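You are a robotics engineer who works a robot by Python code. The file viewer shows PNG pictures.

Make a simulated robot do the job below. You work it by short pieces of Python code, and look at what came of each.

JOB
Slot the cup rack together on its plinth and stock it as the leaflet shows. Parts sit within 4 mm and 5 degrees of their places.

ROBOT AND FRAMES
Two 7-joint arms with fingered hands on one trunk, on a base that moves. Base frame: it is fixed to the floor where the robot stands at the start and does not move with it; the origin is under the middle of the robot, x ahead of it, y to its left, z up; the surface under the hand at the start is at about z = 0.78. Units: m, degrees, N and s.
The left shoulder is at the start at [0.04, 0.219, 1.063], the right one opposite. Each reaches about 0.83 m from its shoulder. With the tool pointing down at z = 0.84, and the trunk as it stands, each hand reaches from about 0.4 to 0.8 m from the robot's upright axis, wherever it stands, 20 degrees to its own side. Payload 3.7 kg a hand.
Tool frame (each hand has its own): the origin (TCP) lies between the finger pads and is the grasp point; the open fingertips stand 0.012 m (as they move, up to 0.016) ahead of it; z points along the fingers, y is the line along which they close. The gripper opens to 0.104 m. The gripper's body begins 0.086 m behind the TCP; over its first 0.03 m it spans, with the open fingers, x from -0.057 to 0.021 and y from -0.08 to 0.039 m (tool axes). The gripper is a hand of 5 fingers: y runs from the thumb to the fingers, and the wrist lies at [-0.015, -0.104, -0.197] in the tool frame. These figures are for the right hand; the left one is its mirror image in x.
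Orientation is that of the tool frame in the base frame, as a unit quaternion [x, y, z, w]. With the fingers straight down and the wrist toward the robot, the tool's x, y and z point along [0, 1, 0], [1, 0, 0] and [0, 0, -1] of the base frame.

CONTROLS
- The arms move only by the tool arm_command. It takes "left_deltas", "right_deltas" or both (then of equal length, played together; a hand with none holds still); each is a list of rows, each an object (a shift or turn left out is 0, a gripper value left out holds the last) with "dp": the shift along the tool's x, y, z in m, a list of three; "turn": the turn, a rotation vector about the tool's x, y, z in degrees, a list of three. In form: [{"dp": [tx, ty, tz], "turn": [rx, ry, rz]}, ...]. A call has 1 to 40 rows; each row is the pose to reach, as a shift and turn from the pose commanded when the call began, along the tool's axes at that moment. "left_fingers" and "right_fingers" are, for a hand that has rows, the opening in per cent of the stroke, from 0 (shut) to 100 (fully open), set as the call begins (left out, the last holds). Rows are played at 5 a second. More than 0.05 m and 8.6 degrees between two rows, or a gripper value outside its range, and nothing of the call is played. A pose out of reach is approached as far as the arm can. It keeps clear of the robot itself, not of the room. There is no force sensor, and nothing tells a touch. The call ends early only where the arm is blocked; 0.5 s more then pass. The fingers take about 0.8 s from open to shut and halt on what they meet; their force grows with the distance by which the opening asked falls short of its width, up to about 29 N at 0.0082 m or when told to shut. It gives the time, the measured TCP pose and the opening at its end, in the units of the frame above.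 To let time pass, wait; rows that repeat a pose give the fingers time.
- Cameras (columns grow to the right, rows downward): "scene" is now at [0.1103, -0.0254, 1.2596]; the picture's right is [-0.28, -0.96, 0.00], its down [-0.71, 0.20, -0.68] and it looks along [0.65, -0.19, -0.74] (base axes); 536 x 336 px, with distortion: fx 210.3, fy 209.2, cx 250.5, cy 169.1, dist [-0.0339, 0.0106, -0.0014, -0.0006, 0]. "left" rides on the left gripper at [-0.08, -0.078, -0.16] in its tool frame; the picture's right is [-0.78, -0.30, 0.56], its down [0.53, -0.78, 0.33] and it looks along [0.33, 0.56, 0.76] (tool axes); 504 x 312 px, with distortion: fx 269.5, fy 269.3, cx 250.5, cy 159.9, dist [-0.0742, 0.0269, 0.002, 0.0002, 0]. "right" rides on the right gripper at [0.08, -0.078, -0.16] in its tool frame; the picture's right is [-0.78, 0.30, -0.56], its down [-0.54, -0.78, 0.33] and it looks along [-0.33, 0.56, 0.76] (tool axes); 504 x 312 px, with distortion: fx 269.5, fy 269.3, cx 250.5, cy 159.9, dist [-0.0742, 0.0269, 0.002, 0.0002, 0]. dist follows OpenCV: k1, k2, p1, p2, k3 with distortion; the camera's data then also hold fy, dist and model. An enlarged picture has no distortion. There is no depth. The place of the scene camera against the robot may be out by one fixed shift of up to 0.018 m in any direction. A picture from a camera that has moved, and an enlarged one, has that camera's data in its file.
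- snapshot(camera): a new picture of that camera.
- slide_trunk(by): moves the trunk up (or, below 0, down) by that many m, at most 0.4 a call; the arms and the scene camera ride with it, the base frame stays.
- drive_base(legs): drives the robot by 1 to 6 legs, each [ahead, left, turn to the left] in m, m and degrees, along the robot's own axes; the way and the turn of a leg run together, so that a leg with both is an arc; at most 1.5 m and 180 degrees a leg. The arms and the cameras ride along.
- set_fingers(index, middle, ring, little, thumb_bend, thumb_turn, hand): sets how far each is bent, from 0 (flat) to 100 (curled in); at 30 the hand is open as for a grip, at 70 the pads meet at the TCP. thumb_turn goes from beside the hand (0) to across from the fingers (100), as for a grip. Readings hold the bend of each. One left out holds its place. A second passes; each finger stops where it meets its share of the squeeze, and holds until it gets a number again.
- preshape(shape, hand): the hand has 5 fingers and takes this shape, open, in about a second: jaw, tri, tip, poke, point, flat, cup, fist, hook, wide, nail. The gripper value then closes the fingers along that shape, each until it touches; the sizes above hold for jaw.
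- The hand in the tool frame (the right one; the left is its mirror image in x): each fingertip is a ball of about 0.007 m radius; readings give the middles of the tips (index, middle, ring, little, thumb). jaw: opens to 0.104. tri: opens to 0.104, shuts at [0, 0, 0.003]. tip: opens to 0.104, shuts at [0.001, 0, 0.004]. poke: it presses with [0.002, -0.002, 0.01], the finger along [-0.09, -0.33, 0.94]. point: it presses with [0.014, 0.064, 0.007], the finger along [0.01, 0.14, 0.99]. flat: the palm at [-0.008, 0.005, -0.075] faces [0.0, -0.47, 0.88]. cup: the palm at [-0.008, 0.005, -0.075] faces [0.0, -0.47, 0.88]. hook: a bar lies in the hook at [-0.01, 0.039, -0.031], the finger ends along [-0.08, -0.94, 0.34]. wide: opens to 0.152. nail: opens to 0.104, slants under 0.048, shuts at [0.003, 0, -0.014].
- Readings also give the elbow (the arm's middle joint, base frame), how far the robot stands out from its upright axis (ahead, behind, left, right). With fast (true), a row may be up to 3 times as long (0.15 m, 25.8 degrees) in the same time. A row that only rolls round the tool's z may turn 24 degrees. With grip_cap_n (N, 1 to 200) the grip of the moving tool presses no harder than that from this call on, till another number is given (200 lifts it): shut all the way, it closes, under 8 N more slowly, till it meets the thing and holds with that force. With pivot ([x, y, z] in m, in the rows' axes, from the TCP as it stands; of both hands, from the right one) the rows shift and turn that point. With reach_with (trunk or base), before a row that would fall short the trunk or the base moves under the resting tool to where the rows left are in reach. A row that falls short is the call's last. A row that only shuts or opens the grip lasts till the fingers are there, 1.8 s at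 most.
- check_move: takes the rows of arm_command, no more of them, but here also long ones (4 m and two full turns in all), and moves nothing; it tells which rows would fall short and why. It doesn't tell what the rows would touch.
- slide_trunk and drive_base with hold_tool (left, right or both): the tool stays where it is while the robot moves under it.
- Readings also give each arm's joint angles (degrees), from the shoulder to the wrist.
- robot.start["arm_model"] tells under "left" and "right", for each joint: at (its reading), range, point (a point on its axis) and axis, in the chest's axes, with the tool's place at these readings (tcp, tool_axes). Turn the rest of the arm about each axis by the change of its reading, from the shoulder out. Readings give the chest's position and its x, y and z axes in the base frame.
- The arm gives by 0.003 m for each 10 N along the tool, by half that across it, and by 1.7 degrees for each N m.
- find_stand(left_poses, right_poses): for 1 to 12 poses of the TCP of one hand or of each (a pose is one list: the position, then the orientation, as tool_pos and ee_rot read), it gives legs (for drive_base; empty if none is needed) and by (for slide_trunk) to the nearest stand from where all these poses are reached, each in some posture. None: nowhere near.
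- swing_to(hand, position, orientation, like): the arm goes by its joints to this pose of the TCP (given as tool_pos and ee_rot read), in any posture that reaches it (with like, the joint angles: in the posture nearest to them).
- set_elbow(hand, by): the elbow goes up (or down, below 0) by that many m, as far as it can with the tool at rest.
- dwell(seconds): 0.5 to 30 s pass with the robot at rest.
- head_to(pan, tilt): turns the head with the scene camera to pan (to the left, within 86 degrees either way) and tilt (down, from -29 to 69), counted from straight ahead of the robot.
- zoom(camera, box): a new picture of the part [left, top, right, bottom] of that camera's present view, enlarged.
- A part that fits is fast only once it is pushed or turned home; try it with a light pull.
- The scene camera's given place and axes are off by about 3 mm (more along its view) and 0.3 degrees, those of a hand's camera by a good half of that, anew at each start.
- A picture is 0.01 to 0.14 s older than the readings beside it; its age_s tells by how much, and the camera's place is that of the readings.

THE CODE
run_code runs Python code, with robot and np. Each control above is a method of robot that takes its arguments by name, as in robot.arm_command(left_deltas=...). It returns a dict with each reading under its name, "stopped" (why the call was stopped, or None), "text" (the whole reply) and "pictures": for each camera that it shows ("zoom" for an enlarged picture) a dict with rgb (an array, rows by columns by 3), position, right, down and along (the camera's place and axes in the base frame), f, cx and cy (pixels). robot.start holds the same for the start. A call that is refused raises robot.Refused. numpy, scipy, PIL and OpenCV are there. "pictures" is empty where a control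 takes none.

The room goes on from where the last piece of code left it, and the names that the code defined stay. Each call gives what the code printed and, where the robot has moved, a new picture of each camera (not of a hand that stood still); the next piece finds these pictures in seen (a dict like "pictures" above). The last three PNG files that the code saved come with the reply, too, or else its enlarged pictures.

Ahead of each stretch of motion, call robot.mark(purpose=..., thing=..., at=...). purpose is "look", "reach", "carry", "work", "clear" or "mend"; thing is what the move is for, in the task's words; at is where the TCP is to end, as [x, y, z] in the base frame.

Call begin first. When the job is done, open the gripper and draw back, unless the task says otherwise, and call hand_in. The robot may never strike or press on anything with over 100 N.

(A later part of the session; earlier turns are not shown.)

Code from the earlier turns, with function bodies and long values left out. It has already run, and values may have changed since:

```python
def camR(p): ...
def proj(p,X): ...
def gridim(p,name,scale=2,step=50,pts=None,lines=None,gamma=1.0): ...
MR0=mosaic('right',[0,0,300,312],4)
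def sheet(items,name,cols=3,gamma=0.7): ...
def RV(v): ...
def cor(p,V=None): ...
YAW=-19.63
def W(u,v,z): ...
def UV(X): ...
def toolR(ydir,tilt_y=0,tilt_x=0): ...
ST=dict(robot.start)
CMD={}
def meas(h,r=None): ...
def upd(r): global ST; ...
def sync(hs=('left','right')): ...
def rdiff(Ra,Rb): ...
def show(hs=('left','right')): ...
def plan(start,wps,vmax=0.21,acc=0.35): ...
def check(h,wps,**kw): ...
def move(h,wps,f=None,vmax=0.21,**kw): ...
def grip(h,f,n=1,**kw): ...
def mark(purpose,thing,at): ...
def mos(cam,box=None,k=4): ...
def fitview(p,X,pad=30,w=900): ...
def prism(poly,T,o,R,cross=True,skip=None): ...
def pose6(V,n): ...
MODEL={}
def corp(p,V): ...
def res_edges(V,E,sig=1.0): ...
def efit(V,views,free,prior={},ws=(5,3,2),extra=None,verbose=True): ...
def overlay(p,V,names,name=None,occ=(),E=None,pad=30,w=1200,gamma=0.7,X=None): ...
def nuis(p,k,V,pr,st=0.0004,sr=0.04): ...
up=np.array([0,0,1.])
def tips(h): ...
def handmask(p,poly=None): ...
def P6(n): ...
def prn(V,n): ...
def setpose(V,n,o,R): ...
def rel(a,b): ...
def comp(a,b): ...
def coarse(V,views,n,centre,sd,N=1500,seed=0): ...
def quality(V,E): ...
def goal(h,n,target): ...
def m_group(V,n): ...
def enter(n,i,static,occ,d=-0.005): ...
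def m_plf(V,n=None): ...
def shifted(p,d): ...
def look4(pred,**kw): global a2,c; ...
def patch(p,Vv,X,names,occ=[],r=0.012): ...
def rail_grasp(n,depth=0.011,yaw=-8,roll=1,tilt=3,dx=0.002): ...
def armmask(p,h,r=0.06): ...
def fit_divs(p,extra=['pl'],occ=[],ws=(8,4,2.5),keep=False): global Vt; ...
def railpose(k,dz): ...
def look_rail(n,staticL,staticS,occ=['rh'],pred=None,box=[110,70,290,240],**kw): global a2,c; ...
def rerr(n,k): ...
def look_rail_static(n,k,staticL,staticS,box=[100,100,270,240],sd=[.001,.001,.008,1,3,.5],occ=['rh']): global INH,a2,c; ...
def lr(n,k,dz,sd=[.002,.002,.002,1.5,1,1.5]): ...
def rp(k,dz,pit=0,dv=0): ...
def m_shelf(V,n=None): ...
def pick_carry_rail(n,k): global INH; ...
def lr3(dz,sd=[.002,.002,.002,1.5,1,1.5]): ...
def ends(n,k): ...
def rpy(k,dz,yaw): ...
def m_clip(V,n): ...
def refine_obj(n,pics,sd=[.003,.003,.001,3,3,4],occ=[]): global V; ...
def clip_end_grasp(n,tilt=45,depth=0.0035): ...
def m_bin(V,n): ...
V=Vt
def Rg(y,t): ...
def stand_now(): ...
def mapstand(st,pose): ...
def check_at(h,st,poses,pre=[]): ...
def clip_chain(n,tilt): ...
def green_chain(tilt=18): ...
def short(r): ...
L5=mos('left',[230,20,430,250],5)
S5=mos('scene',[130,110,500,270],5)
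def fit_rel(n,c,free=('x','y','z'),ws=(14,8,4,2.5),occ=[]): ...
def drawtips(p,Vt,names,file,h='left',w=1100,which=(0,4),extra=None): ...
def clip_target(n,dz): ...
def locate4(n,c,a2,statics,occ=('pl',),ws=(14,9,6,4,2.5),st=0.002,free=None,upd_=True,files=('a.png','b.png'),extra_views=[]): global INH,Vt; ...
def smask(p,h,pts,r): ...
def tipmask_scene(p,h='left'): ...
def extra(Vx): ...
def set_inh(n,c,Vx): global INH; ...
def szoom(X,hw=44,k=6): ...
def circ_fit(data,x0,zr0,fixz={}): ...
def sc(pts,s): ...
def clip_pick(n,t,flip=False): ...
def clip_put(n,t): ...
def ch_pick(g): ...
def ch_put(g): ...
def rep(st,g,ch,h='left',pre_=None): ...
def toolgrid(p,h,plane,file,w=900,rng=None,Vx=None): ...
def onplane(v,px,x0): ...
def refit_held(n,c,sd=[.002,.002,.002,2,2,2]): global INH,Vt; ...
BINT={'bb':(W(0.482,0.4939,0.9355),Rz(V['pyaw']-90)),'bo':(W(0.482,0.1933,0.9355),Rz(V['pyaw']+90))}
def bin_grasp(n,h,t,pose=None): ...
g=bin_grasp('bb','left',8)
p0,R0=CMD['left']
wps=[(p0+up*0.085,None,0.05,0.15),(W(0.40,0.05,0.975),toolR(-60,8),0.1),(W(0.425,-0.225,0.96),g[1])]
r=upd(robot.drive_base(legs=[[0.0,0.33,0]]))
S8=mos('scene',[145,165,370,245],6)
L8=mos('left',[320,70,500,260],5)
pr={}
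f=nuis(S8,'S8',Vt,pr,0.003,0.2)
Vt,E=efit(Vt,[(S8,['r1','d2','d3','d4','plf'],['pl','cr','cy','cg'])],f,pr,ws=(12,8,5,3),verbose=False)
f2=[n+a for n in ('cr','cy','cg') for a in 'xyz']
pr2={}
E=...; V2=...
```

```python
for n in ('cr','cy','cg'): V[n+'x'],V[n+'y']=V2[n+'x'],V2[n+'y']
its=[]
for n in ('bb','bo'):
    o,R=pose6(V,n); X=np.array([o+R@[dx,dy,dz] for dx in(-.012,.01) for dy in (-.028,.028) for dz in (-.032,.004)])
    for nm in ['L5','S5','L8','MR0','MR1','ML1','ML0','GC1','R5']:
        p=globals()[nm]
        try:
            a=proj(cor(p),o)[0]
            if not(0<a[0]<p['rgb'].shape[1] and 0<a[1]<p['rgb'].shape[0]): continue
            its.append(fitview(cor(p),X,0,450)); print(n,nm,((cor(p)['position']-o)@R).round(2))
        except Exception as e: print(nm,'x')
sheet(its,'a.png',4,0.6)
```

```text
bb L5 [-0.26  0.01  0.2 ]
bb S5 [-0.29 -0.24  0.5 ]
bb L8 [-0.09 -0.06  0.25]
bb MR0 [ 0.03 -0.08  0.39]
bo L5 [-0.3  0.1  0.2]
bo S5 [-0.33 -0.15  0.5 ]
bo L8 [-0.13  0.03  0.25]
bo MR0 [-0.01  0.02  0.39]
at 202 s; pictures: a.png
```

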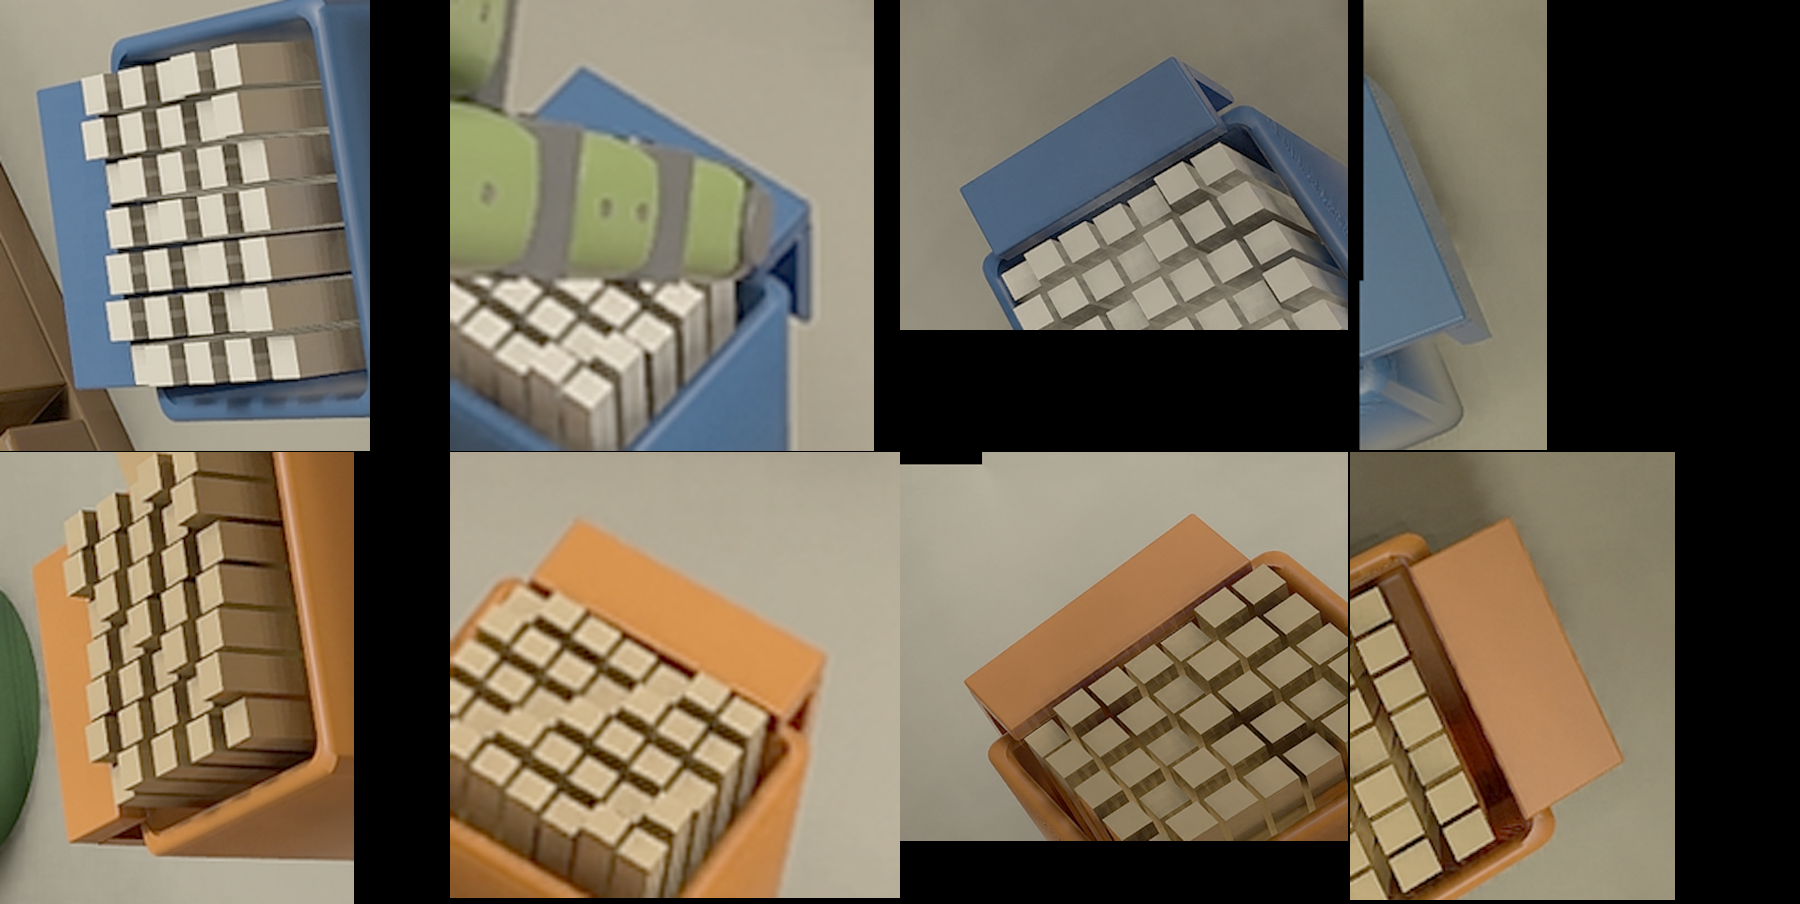

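```python
def m_bin2(V,n):
    o,R=pose6(V,n); g=V['Bg']/2; xb=-g; xf=xb-V['Bd']; zt=-V['Bz']; zb=-V['Bh']; r=0.005; w=V['Bw']/2; k=r*0.293
    A=[];B=[]
    for z in (zt-0.0008,zb+0.0008):
        for a,b in [((xf,-w+r),(xf,w-r)),((xb,-w+r),(xb,w-r)),((xf+r,w),(xb-r,w)),((xf+r,-w),(xb-r,-w))]: A.append([*a,z]);B.append([*b,z])
    for x,y in [(xf+k*.8,w-k*.8),(xf+k*.8,-w+k*.8),(xb-k*.8,w-k*.8),(xb-k*.8,-w+k*.8)]: A.append([x,y,zt-0.004]);B.append([x,y,zb+0.004])
    e=0.0003
    b1=prism([(xf+e,zt-.0012),(xb-e,zt-.0012),(xb-e,zb+.0012),(xf+e,zb+.0012)],V['Bw']-2*r,o,R); b2=prism([(xf+r,zt-.0012),(xb-r,zt-.0012),(xb-r,zb+.0012),(xf+r,zb+.0012)],V['Bw']-2*e,o,R)
    b3=prism([(xf+k*1.2,zt-.0012),(xb-k*1.2,zt-.0012),(xb-k*1.2,zb+.0012),(xf+k*1.2,zb+.0012)],V['Bw']-2*k*1.2,o,R)
    hook=prism([(xb-V['Bt0'],0),(g+V['Bt'],0),(g+V['Bt'],-V['Bl']),(g+.001,-V['Bl']),(g,-V['Bl']+.002),(g,-V['Btt']),(xb-V['Bt0'],-V['Btt'])],V['Bhw'],o,R)
    st=prism([(xf+.005,zt),(xb-.005,zt),(xb-.005,zt+.013),(xf+.005,zt+.013)],.041,o,R)
    return dict(A=np.concatenate([np.array(A)@R.T+o,hook['A']]),B=np.concatenate([np.array(B)@R.T+o,hook['B']]),solid=b1['solid']+b2['solid']+b3['solid']+hook['solid']+st['solid'])
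MODEL['bb']=MODEL['bo']=m_bin2
Vt=dict(V); Vt.update(Bg=0.0069,Bt0=0.0025,Bt=0.003,Btt=0.005,Bz=0.004,Bd=0.042,Bw=0.051,Bl=0.026); pr={'Bg':(0.0069,0.0001)}
f=[]
for p,k in [(L5,'L5'),(S5,'S5'),(L8,'L8'),(S8,'S8'),(MR0,'MR0')]: f+=nuis(p,k,Vt,pr,0.0015,0.08)
f+=['bbx','bby','bbyaw','box','boy','boyaw','Bd','Bw','Bz','Bhw','Bt0','Bt','Bl','Btt','Bh','bbz','boz']
pr.update({'Bt':(0.003,0.0005),'Bl':(0.026,0.003),'Btt':(0.005,0.001)})
ex=lambda Vx:np.array([(Vx[n+'z']-Vx['Bh']-0.779)/0.00005 for n in('bb','bo')])
views=[(L5,['bb','bo'],[]),(S5,['bb','bo'],[]),(L8,['bb','bo'],[]),(S8,['bb','bo','r1','d4'],['pl','cg','cy','cr','d3','d2']),(MR0,['bo'],[])]
Vt,E=efit(Vt,views,f,pr,ws=(12,8,5,3,2),extra=ex,verbose=False); print(quality(Vt,E))
for n in ('bb','bo'): prn(Vt,n)
print({k:round(Vt[k],4) for k in ['Bd','Bw','Bz','Bhw','Bt0','Bt','Bl','Btt','Bh']})
for p in (L5,S5,L8,S8,MR0): print((UV(corp(p,Vt)['position']-cor(p)['position'])*1000).round(1))
sheet([overlay(L8,Vt,['bb'],None,w=600),overlay(L8,Vt,['bo'],None,w=600),overlay(L5,Vt,['bo'],None,w=600),overlay(S5,Vt,['bb'],None,w=600),overlay(S8,Vt,['bo'],None,w=600),overlay(MR0,Vt,['bo'],None,w=600)],'a.png',3,1.0)
```

```text
[('left', 'bb', 94, 0.9), ('left', 'bo', 80, 0.72), ('scene', 'bb', 39, 0.82), ('scene', 'bo', 50, 0.62), ('left', 'bb', 102, 0.86), ('left', 'bo', 129, 0.67), ('scene', 'bb', 62, 0.55), ('scene', 'bo', 60, 0.58), ('scene', 'r1', 100, 0.95), ('scene', 'd4', 72, 0.97), ('right', 'bo', 68, 0.82)]
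bb [0.4216 0.0672 0.8572] yaw -17.43 roll 0.0 pit 0.0
bo [ 0.4321 -0.0358  0.8561] yaw -15.92 roll 0.0 pit 0.0
{'Bd': np.float64(0.0429), 'Bw': np.float64(0.0501), 'Bz': np.float64(0.0012), 'Bhw': np.float64(0.0401), 'Bt0': np.float64(0.0037), 'Bt': np.float64(0.0026), 'Bl': np.float64(0.0257), 'Btt': np.float64(0.0051), 'Bh': np.float64(0.0782)}
[-0.5 -0.6 -2.6]
[-0.2  0.  -0.1]
[-1.4 -0.3  0.5]
[-0.8  0.4  0.1]
[-0.2 -0.2  1. ]
at 202 s; pictures: a.png
```

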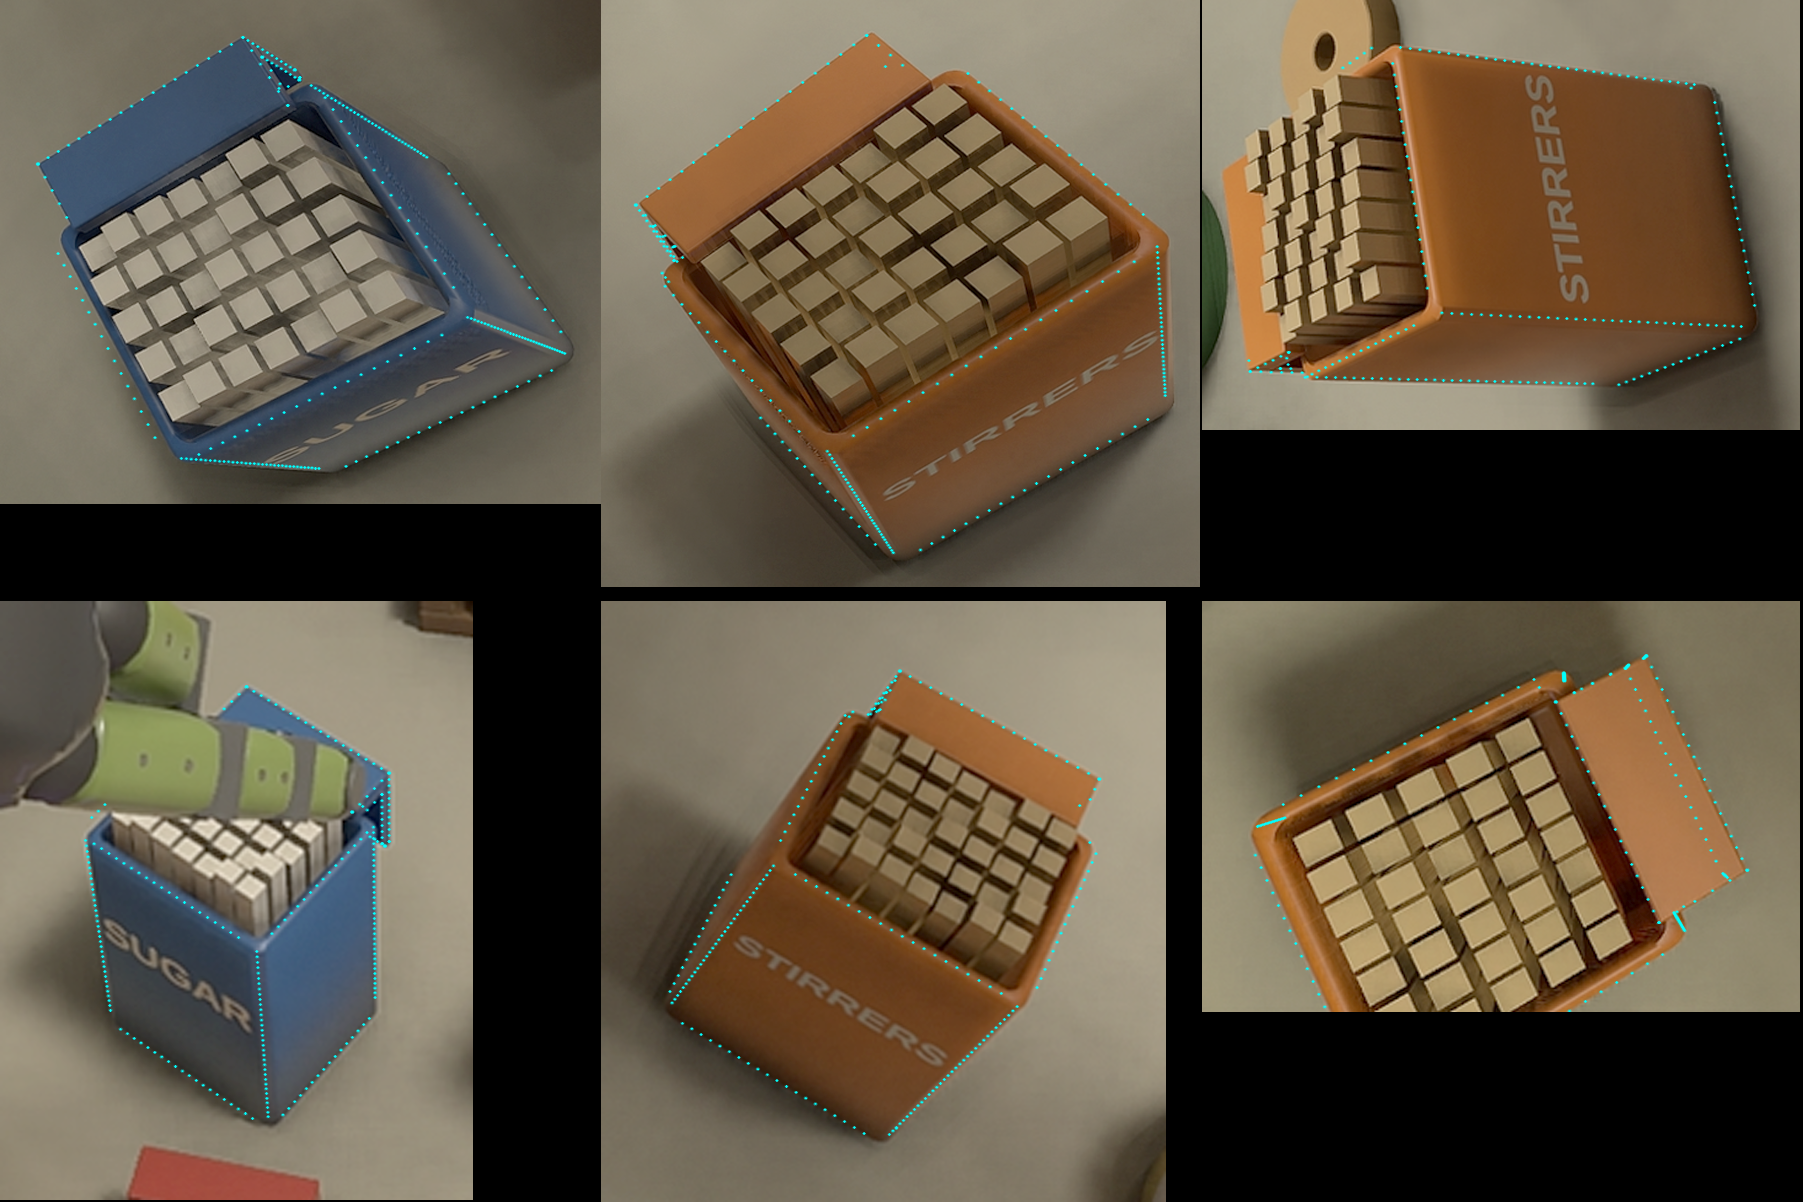

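```python
for k in ['bbx','bby','bbyaw','box','boy','boyaw','Bd','Bw','Bhw','Bt0','Bt','Bl','Btt','Bg']: V[k]=Vt[k]
V['Bh']=0.078;V['bbz']=V['boz']=0.857;V['Bz']=0.002
def bin_grasp(n,h,t,pose=None):
    o,R=pose6(V,n) if pose is None else pose
    yaw=np.degrees(np.arctan2(R[1,0],R[0,0]))-YAW; gR=toolR(yaw,t if h=='left' else -t)
    return o+R@np.array([-0.020,0,-0.013])-gR@np.array([0,0,0.0038]),gR
g=bin_grasp('bb','left',8); gp=g[0]-(corp(L8,Vt)['position']-cor(L8)['position'])*[1,1,0]
wps=[(gp+up*0.06,g[1],0.025),(gp,g[1],0,0.09)]
r=check('left',wps)
mark('reach','blue sugar bin',gp); move('left',wps,f=72); show(['left'])
c=mos('left',[180,120,350,300],4)
o,R=pose6(V,'bb'); print(((tips('left')[[0,1,4]]-o)@R*1000).round(1))
drawtips(c,V,['bb'],'a.png',w=900,which=(0,1,4))
```

```text
8 every row is in reach
left fingertips at the last pose, as now bent (base frame): [[0.446, -0.111, 0.843], [0.457, -0.097, 0.844], [0.409, -0.051, 0.905], [0.414, -0.043, 0.913], [0.357, -0.033, 0.845]]
left uv [0.4029 0.0704 0.8463] err mm [-0.9 -2.6 -1.5] deg [ 0.29  0.05 -0.31] w 0.0744 q [60.5, 17.7, -87.5, 115.5, 23.8, -93.9, 72.1] elb [0.31 0.38 1.03] bend [41.0, 41.0, 95.0, 96.0, 41.0, 99.0]
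t 204.5 base [-0.      0.0884] 0.23 chest [0.0054 0.0848 1.1748] out [0.551, 0.334, 0.35, 0.52]
[[ 27.1 -11.5 -15.8]
 [ 26.5   6.3 -13.6]
 [-64.7  -1.9 -13.8]]
at 205 s; pictures: scene, right, left, a.png
```

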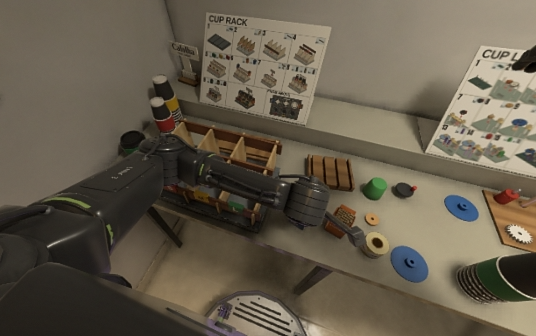

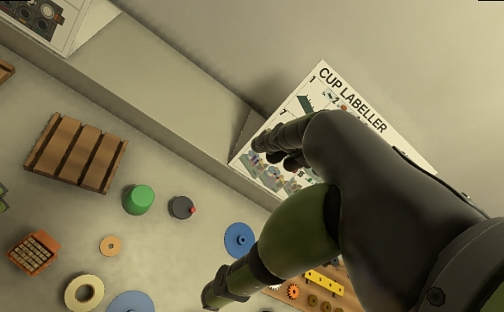

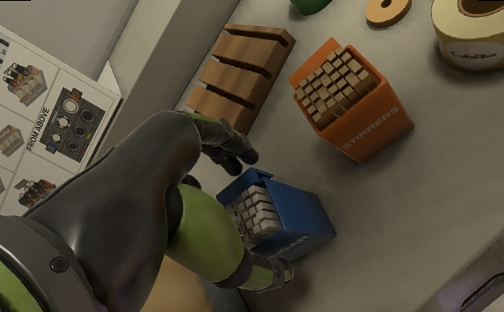

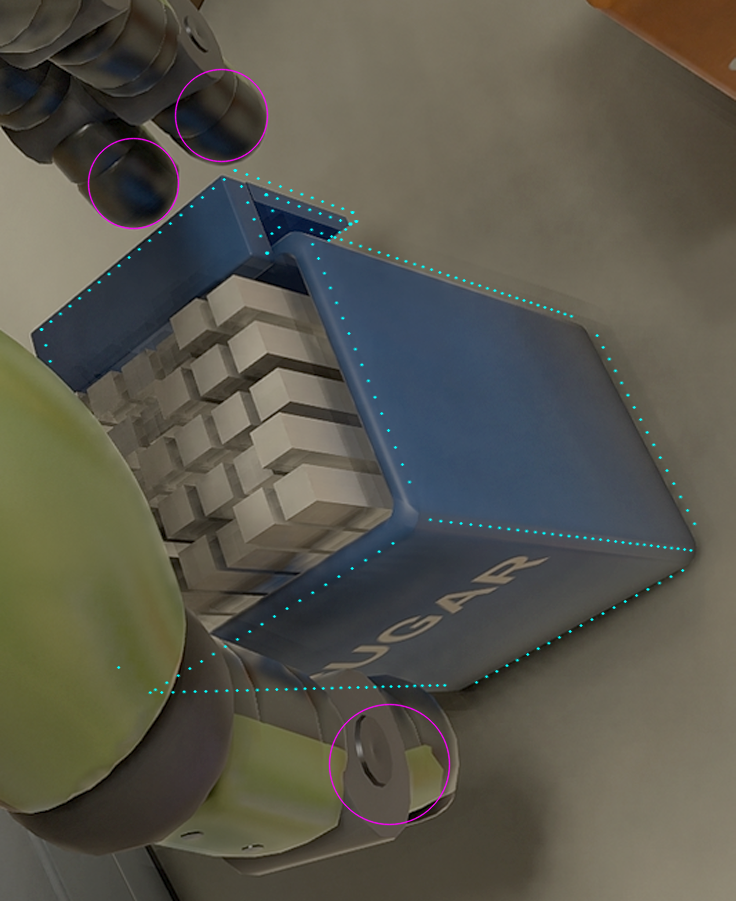

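```python
grip('left',0,grip_cap_n=15); show(['left'])
TRIMASK=[(-50,215),(100,148),(165,108),(197,112),(228,126),(248,146),(256,168),(240,182),(222,183),(216,190),(235,225),(243,248),(275,243),(288,256),(288,275),(245,290),(165,290),(150,330),(-50,330)]
c=handmask(mos('left',[180,120,350,300],4),TRIMASK)
refit_held('bb',c,[.002,.002,.001,1,1,2])
o,R=pose6(Vt,'bb'); print(((tips('left')[[0,1,4]]-o)@R*1000).round(1))
drawtips(c,Vt,['bb'],'a.png',w=900,which=(0,1,4))
```

```text
left uv [0.4028 0.0703 0.8464] err mm [-1.  -2.7 -1.4] deg [ 0.13  0.05 -0.32] w 0.0456 q [60.5, 17.7, -87.5, 115.6, 23.8, -93.9, 72.1] elb [0.31 0.38 1.03] bend [54.0, 54.0, 98.0, 99.0, 53.0, 100.0]
t 206.4 base [-0.      0.0884] 0.23 chest [0.0055 0.0849 1.1748] out [0.551, 0.334, 0.35, 0.52]
[('left', 'bb', 108, 0.55)]
bb [0.423  0.0683 0.8579] yaw -18.52 roll -0.84 pit 0.23
[[  7.9 -11.1 -17.4]
 [  8.4   5.3 -13.9]
 [-52.9  -4.5 -14.5]]
at 206 s; pictures: scene, left, a.png
```

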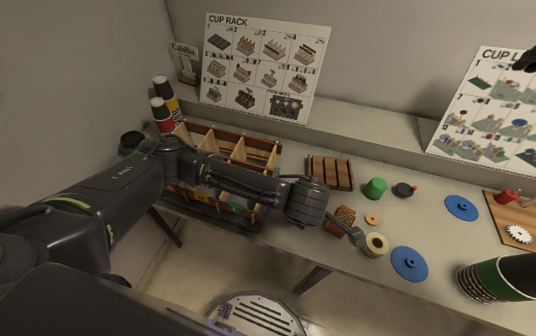

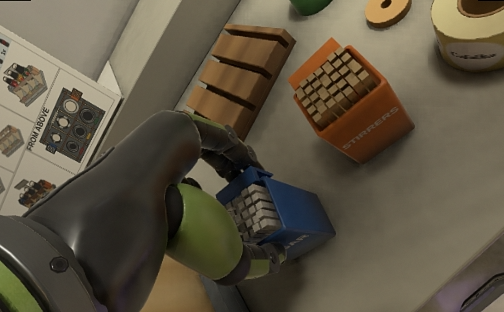

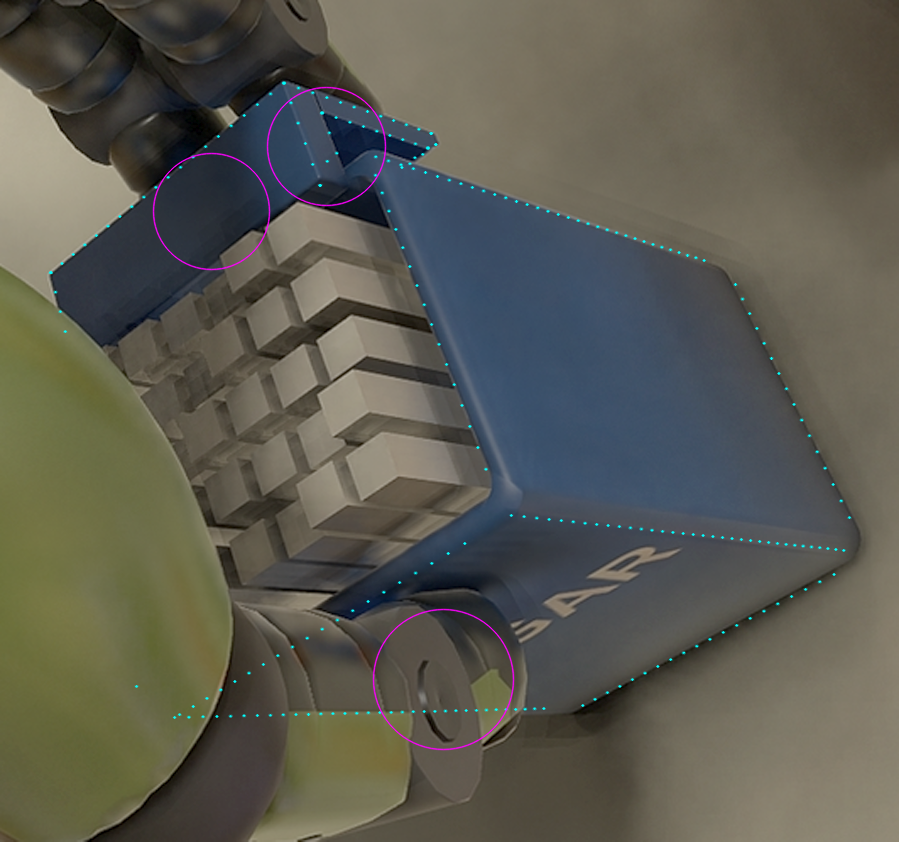

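```python
V['Bt0']=0.0048; setpose(V,'bb',o,R); INH=rel(meas('left'),(o,R))
T=BINT['bb']; p,Rc=CMD['left']
g=goal('left','bb',(T[0]+W(0,0.006,0.029),T[1]))
wps=[(p+up*0.175,None,0.07,0.17),(g[0]+up*0.075+W(0,0.006,0),g[1],0.03),(g[0],g[1],0,0.09)]
ps=plan(CMD['left'],wps)
for P_ in ps[::3]:
    o_,R_=comp(P_,rel(CMD['left'],pose6(V,'bb'))); print(UV(o_).round(3),end=' ')
r=check('left',wps)
```

```text
[0.423 0.068 0.865] [0.423 0.068 0.95 ] [0.43  0.113 1.031] [0.447 0.229 1.035] [0.461 0.346 1.037] [0.475 0.465 1.039] [0.48  0.506 1.006] [0.48  0.503 0.964] 22 every row is in reach
left fingertips at the last pose, as now bent (base frame): [[0.611, 0.304, 0.949], [0.626, 0.299, 0.952], [0.643, 0.33, 1.017], [0.653, 0.328, 1.025], [0.637, 0.36, 0.951]]
at 206 s; pictures: scene
```

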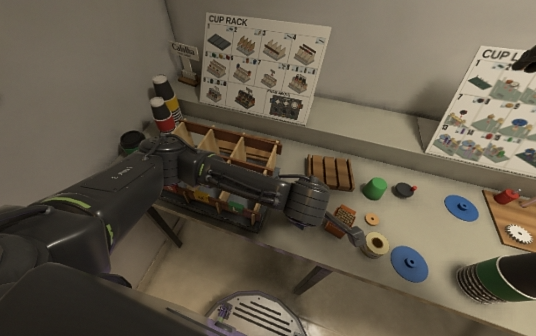

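```python
g=goal('left','bb',(T[0]+W(0,0.009,0.029),T[1]))
wps=[(p+up*0.175,None,0.07,0.17),(g[0]+up*0.075+W(0,0.008,0),g[1],0.025),(g[0],g[1],0,0.09)]
mark('carry','blue sugar bin',g[0]); move('left',wps); show(['left'])
setpose(V,'bb',*comp(meas('left'),INH))
c=handmask(mos('left',[170,60,420,312],4),TRIMASK)
a2=tipmask_scene(szoom(W(0.482,0.5,0.93)))
overlay(c,V,['bb','d1','r2','r3'],'a.png',['pl'],w=1000); overlay(a2,V,['bb','d1','r2','r3','d2'],'b.png',['pl'],w=1000)
```

```text
left uv [0.4795 0.5226 0.9539] err mm [ 1.  -2.8 -0.3] deg [ 0.32 -0.1  -0.11] w 0.0453 q [63.7, 67.4, -54.2, 68.5, 113.8, -89.2, -92.7] elb [0.17 0.59 1.13] bend [54.0, 54.0, 100.0, 100.0, 53.0, 100.0]
t 212.0 base [-0.      0.0884] 0.23 chest [0.0039 0.0871 1.1732] out [0.551, 0.336, 0.593, 0.517]
at 212 s; pictures: scene, left, a.png, b.png
```

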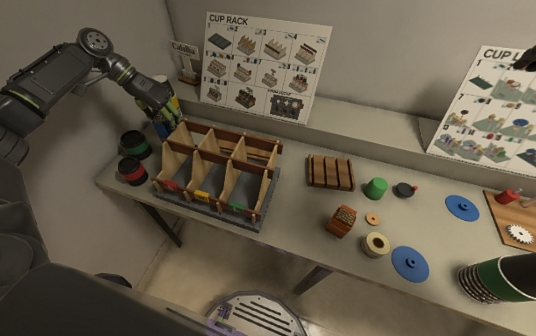

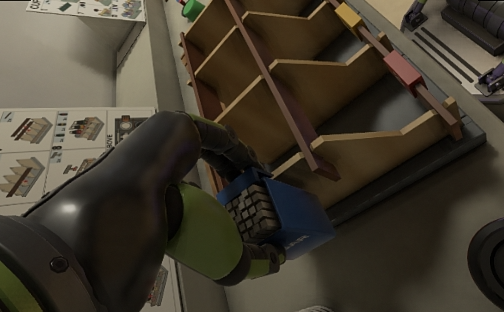

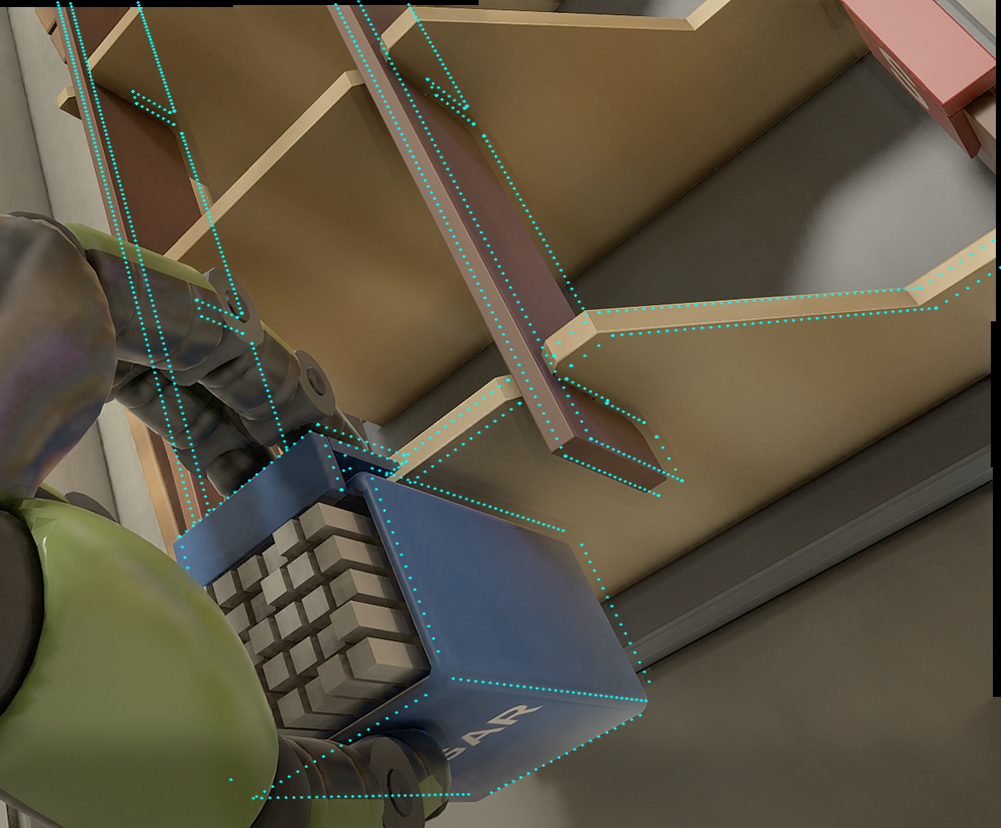

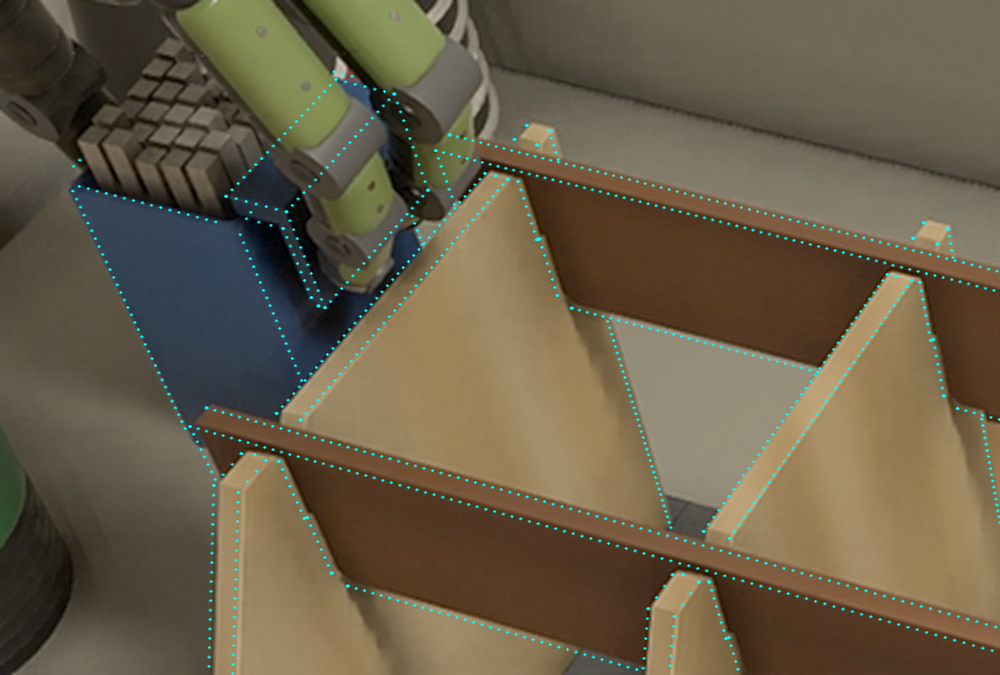

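```python
LF=mos('scene',[196,40,322,128],6)
gridim(LF,'c.png',scale=2.2,gamma=0.7)
def locate5(n,c,a2,statics,occ=('pl',),sd=[.002,.002,.002,1.5,1.5,1.5],files=('a.png','b.png'),d0=None,w=1000,free=None):
    global Vt
    Vt=dict(V); pr={}; f=[]
    ps=[p for p in [c,a2] if p is not None]
    for i,p in enumerate(ps): f+=nuis(p,'t%d'%i,Vt,pr,0.002,0.15)
    oc=[k for k in occ if k not in statics]
    # search the hand camera's shift
    if c is not None:
        best=None
        for d in ([(0,0,0),(0,2,0),(0,-2,0),(2,0,0),(-2,0,0),(-2,2,0)] if d0 is None else [d0]):
            V0=dict(Vt); t=camR(cor(c)).T@W(*(np.array(d)*1e-3)); V0.update({'_t0tx':t[0],'_t0ty':t[1],'_t0tz':t[2]})
            V0,E=efit(V0,[(c,list(statics),oc+([n] if n else []))],f[:6],pr,ws=(9,6,3),verbose=False)
            s=(np.abs(res_edges(V0,E))<0.8).sum()
            if best is None or s>best[0]: best=(s,V0)
        Vt=best[1]
    if a2 is not None: Vt,E=efit(Vt,[(a2,list(statics),oc+([n] if n else []))],f[-6:],pr,ws=(8,5,3),verbose=False)
    if n:
        if c is not None:
            A=(cor(c)['position'],camR(cor(c))); B=(corp(c,Vt)['position'],camR(corp(c,Vt)))
            setpose(Vt,n,*comp(B,rel(A,pose6(V,n))))
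        if sd is not None: Vt=coarse(Vt,[(p,[n],list(statics)+oc) for p in ps],n,pose6(Vt,n)[0],sd)
        f+=P6(n) if free is None else [n+a for a in free]
    for s in statics:
        if s not in('pl','plf','shelf'):
            f+=P6(s); pr.update({s+k:(V[s+k],0.0003) for k in 'xyz'}); pr.update({s+'yaw':(V[s+'yaw'],0.1),s+'roll':(V[s+'roll'],0.2),s+'pit':(V[s+'pit'],0.05)})
    nm=([n] if n else [])+list(statics)
    Vt,E=efit(Vt,[(p,nm,oc) for p in ps],f,pr,ws=(5,3,2.5),verbose=False)
    print(quality(Vt,E))
    for p in ps: print(p['cam'],'shift',(UV(corp(p,Vt)['position']-cor(p)['position'])*1000).round(1),rdiff(camR(corp(p,Vt)),camR(cor(p))).round(2))
    if n:
        prn(Vt,n); setpose(V,n,*pose6(Vt,n))
        if c is not None: set_inh(n,c,Vt)
    for p,fl in zip(ps,files): overlay(p,Vt,nm,fl,oc,w=w)
a2['mask'].append(smask(a2,'left',[np.array(ST['left_fingertips'])[1],(0.009,0.05,-0.04),(0.011,0.035,-0.08)],[.009,.011,.012]))
locate5('bb',c,a2,['d1','d2','r2','r3'])
print(UV(pose6(Vt,'d1')[0]),Vt['d1roll'])
```

```text
[('left', 'bb', 107, 0.62), ('left', 'd1', 127, 0.87), ('left', 'd2', 123, 0.95), ('left', 'r2', 81, 0.8), ('left', 'r3', 38, 0.89), ('scene', 'bb', 26, 0.81), ('scene', 'd1', 64, 0.89), ('scene', 'd2', 47, 0.98), ('scene', 'r2', 49, 1.0), ('scene', 'r3', 41, 0.95)]
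left shift [-1.5  1.9 -0.6] [-0.    0.1  -0.12]
scene shift [-0.8  0.4  0.5] [-0.01  0.04  0.03]
bb [0.4836 0.5054 0.9656] yaw -89.18 roll 0.55 pit -0.52
[0.4347 0.494  0.7885] 0.07637243900601819
at 212 s; pictures: c.png, a.png, b.png
```

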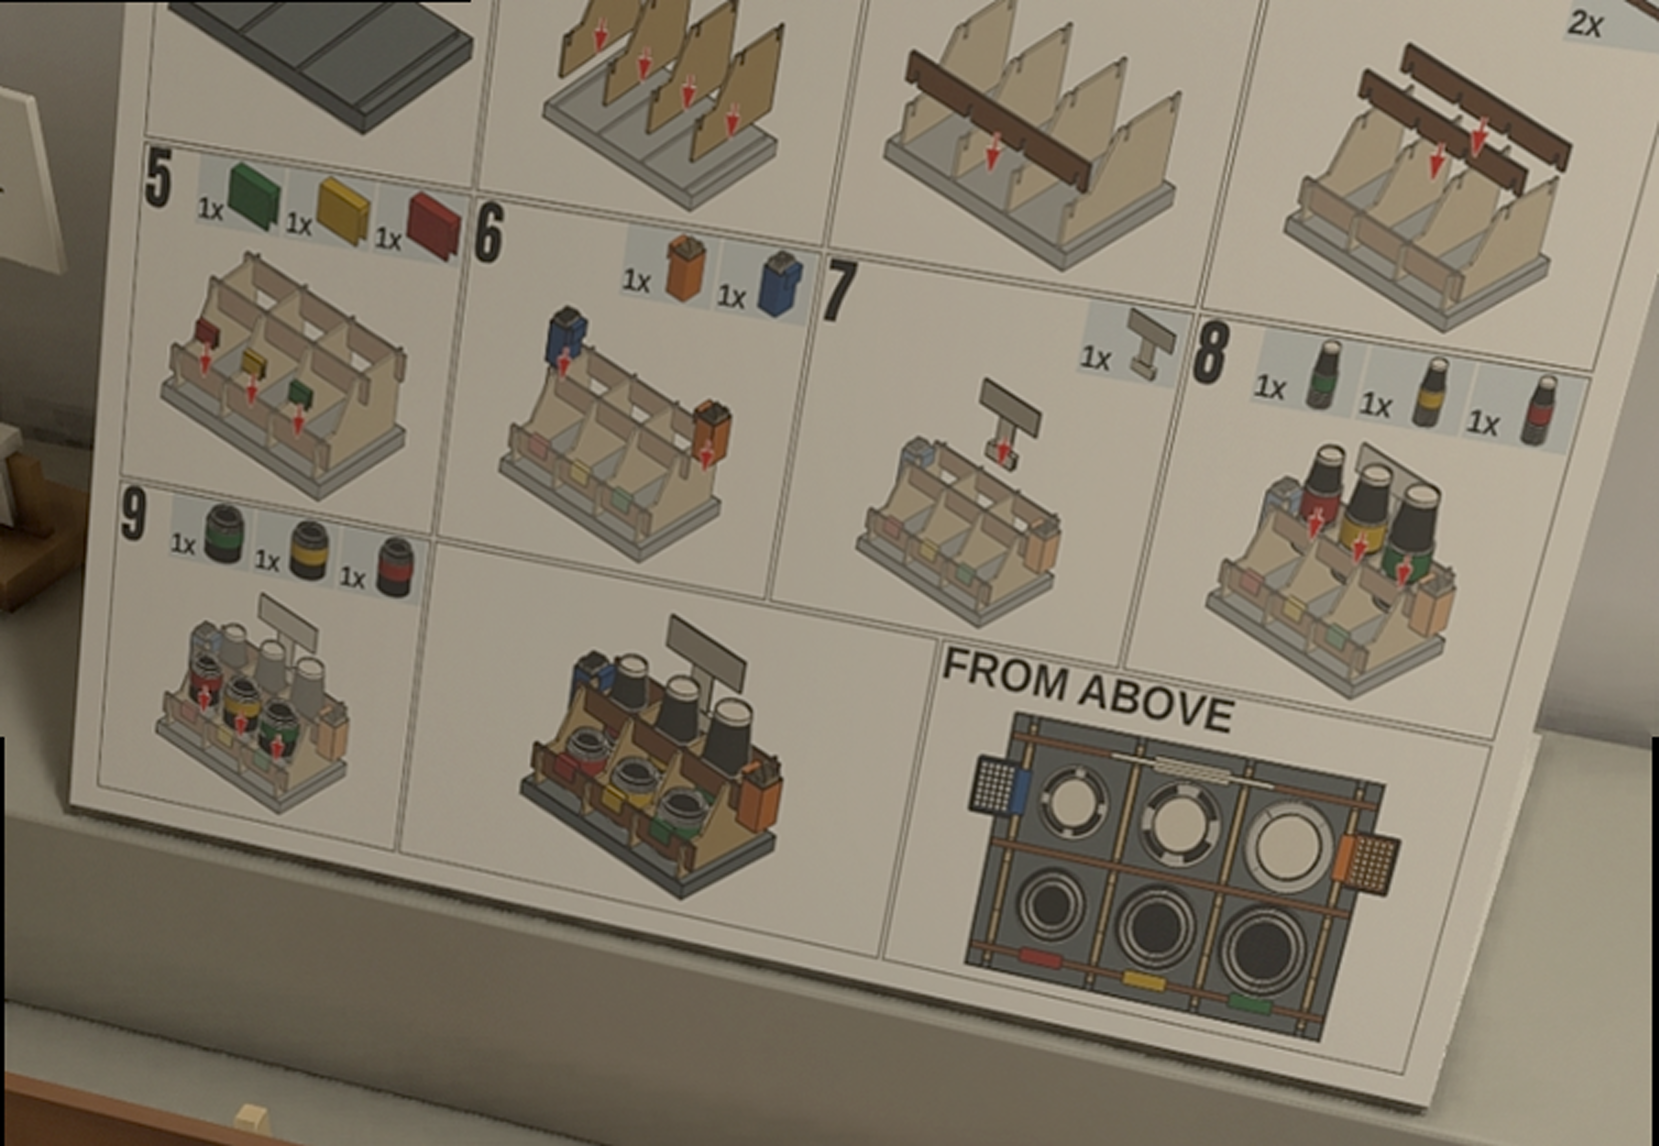

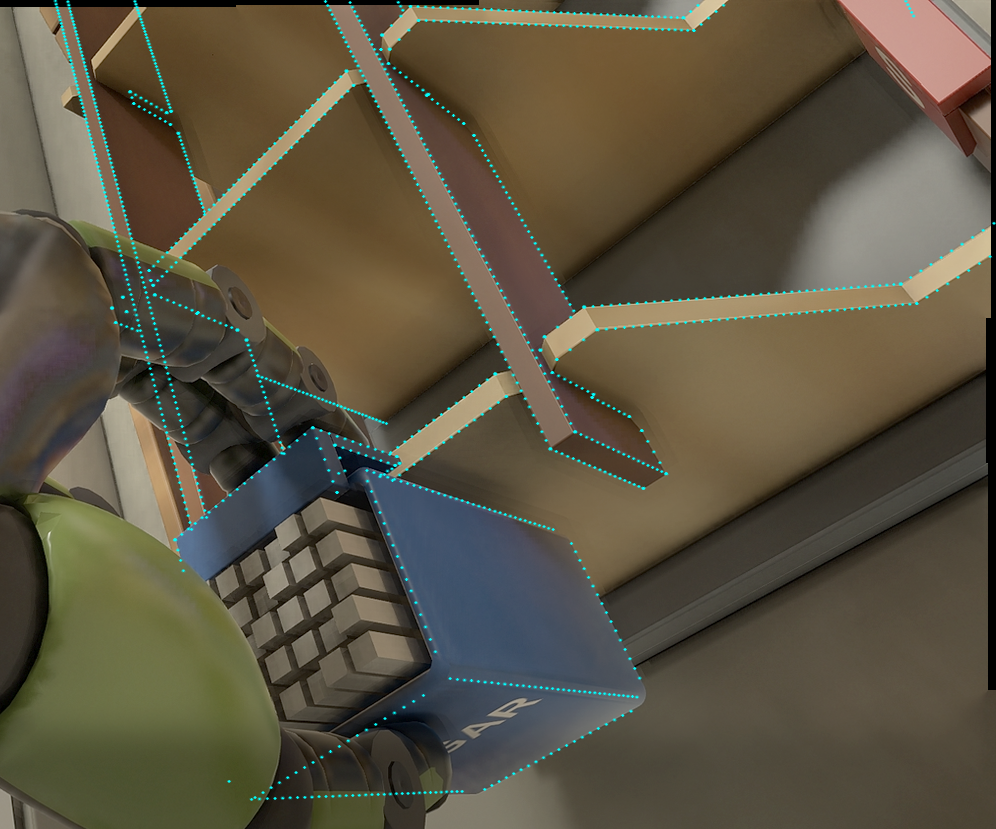

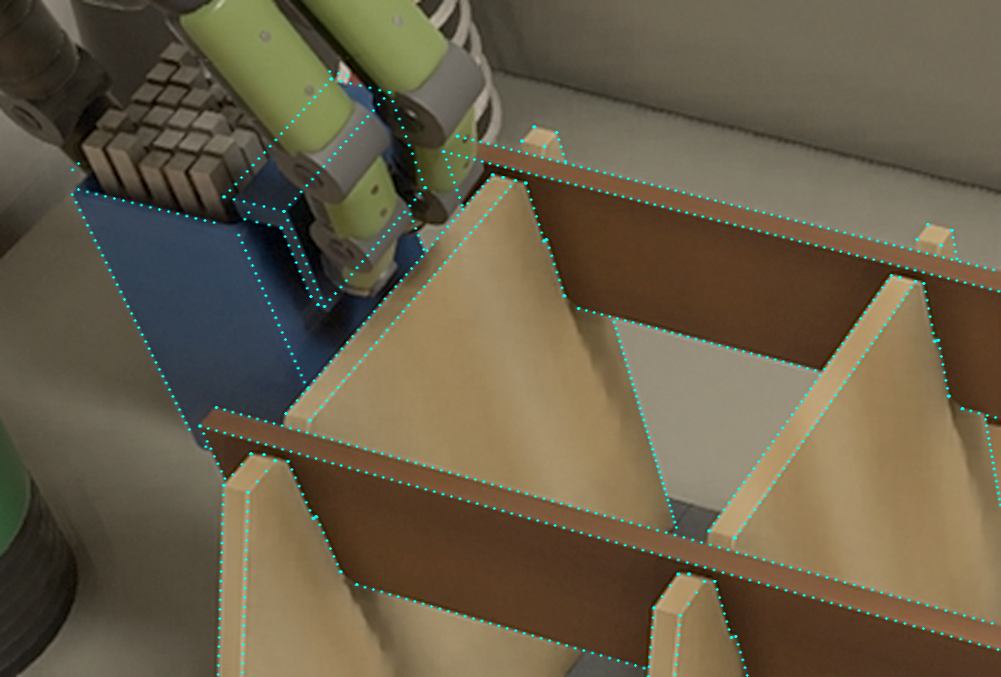

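```python
o,R=pose6(V,'bb'); setpose(V,'bb',o,RV(rdiff(R,T[1])*0.7)@T[1])
g1=goal('left','bb',(W(0.482,0.4939,0.9615),T[1])); g2=goal('left','bb',(W(0.482,0.4939,0.9362),T[1]))
mark('carry','blue sugar bin',g2[0])
move('left',[(g1[0],g1[1],0.002,0.035),(g2[0],g2[1],0,0.03)]); show(['left'])
setpose(V,'bb',*comp(meas('left'),INH)); I0=INH
c=handmask(mos('left',[170,100,400,312],4),TRIMASK)
a2=tipmask_scene(szoom(W(0.482,0.5,0.93))); a2['mask'].append(smask(a2,'left',[np.array(ST['left_fingertips'])[1],(0.009,0.05,-0.04),(0.011,0.035,-0.08)],[.009,.011,.012]))
locate5('bb',c,a2,['d1','d2','r2','r3'],d0=(-1.5,1.9,-0.6)); print('in-hand',((INH[0]-I0[0])*1e3).round(1),rdiff(INH[1],I0[1]).round(1))
```

```text
left uv [0.478  0.5111 0.9259] err mm [ 0.9 -2.9  0.9] deg [-0.13  0.19 -0.15] w 0.0453 q [59.8, 66.8, -54.4, 69.8, 113.9, -85.9, -93.7] elb [0.17 0.59 1.12] bend [54.0, 54.0, 100.0, 100.0, 53.0, 100.0]
t 213.7 base [-0.      0.0884] 0.23 chest [0.0039 0.0871 1.1731] out [0.551, 0.336, 0.583, 0.517]
[('left', 'bb', 92, 0.51), ('left', 'd1', 108, 0.94), ('left', 'd2', 14, 1.0), ('left', 'r2', 64, 0.73), ('left', 'r3', 7, 1.0), ('scene', 'bb', 15, 0.47), ('scene', 'd1', 42, 0.93), ('scene', 'd2', 47, 0.98), ('scene', 'r2', 49, 1.0), ('scene', 'r3', 38, 0.97)]
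left shift [-0.8  1.9  0.3] [-0.03  0.    0.01]
scene shift [-0.8  0.5  0.3] [ 0.02  0.04 -0.  ]
bb [0.4819 0.4936 0.9361] yaw -90.0 roll -0.92 pit 0.12
in-hand [-1.6  0.4  2.4] [ 0.7 -0.9  0.5]
at 214 s; pictures: scene, left, a.png, b.png
```

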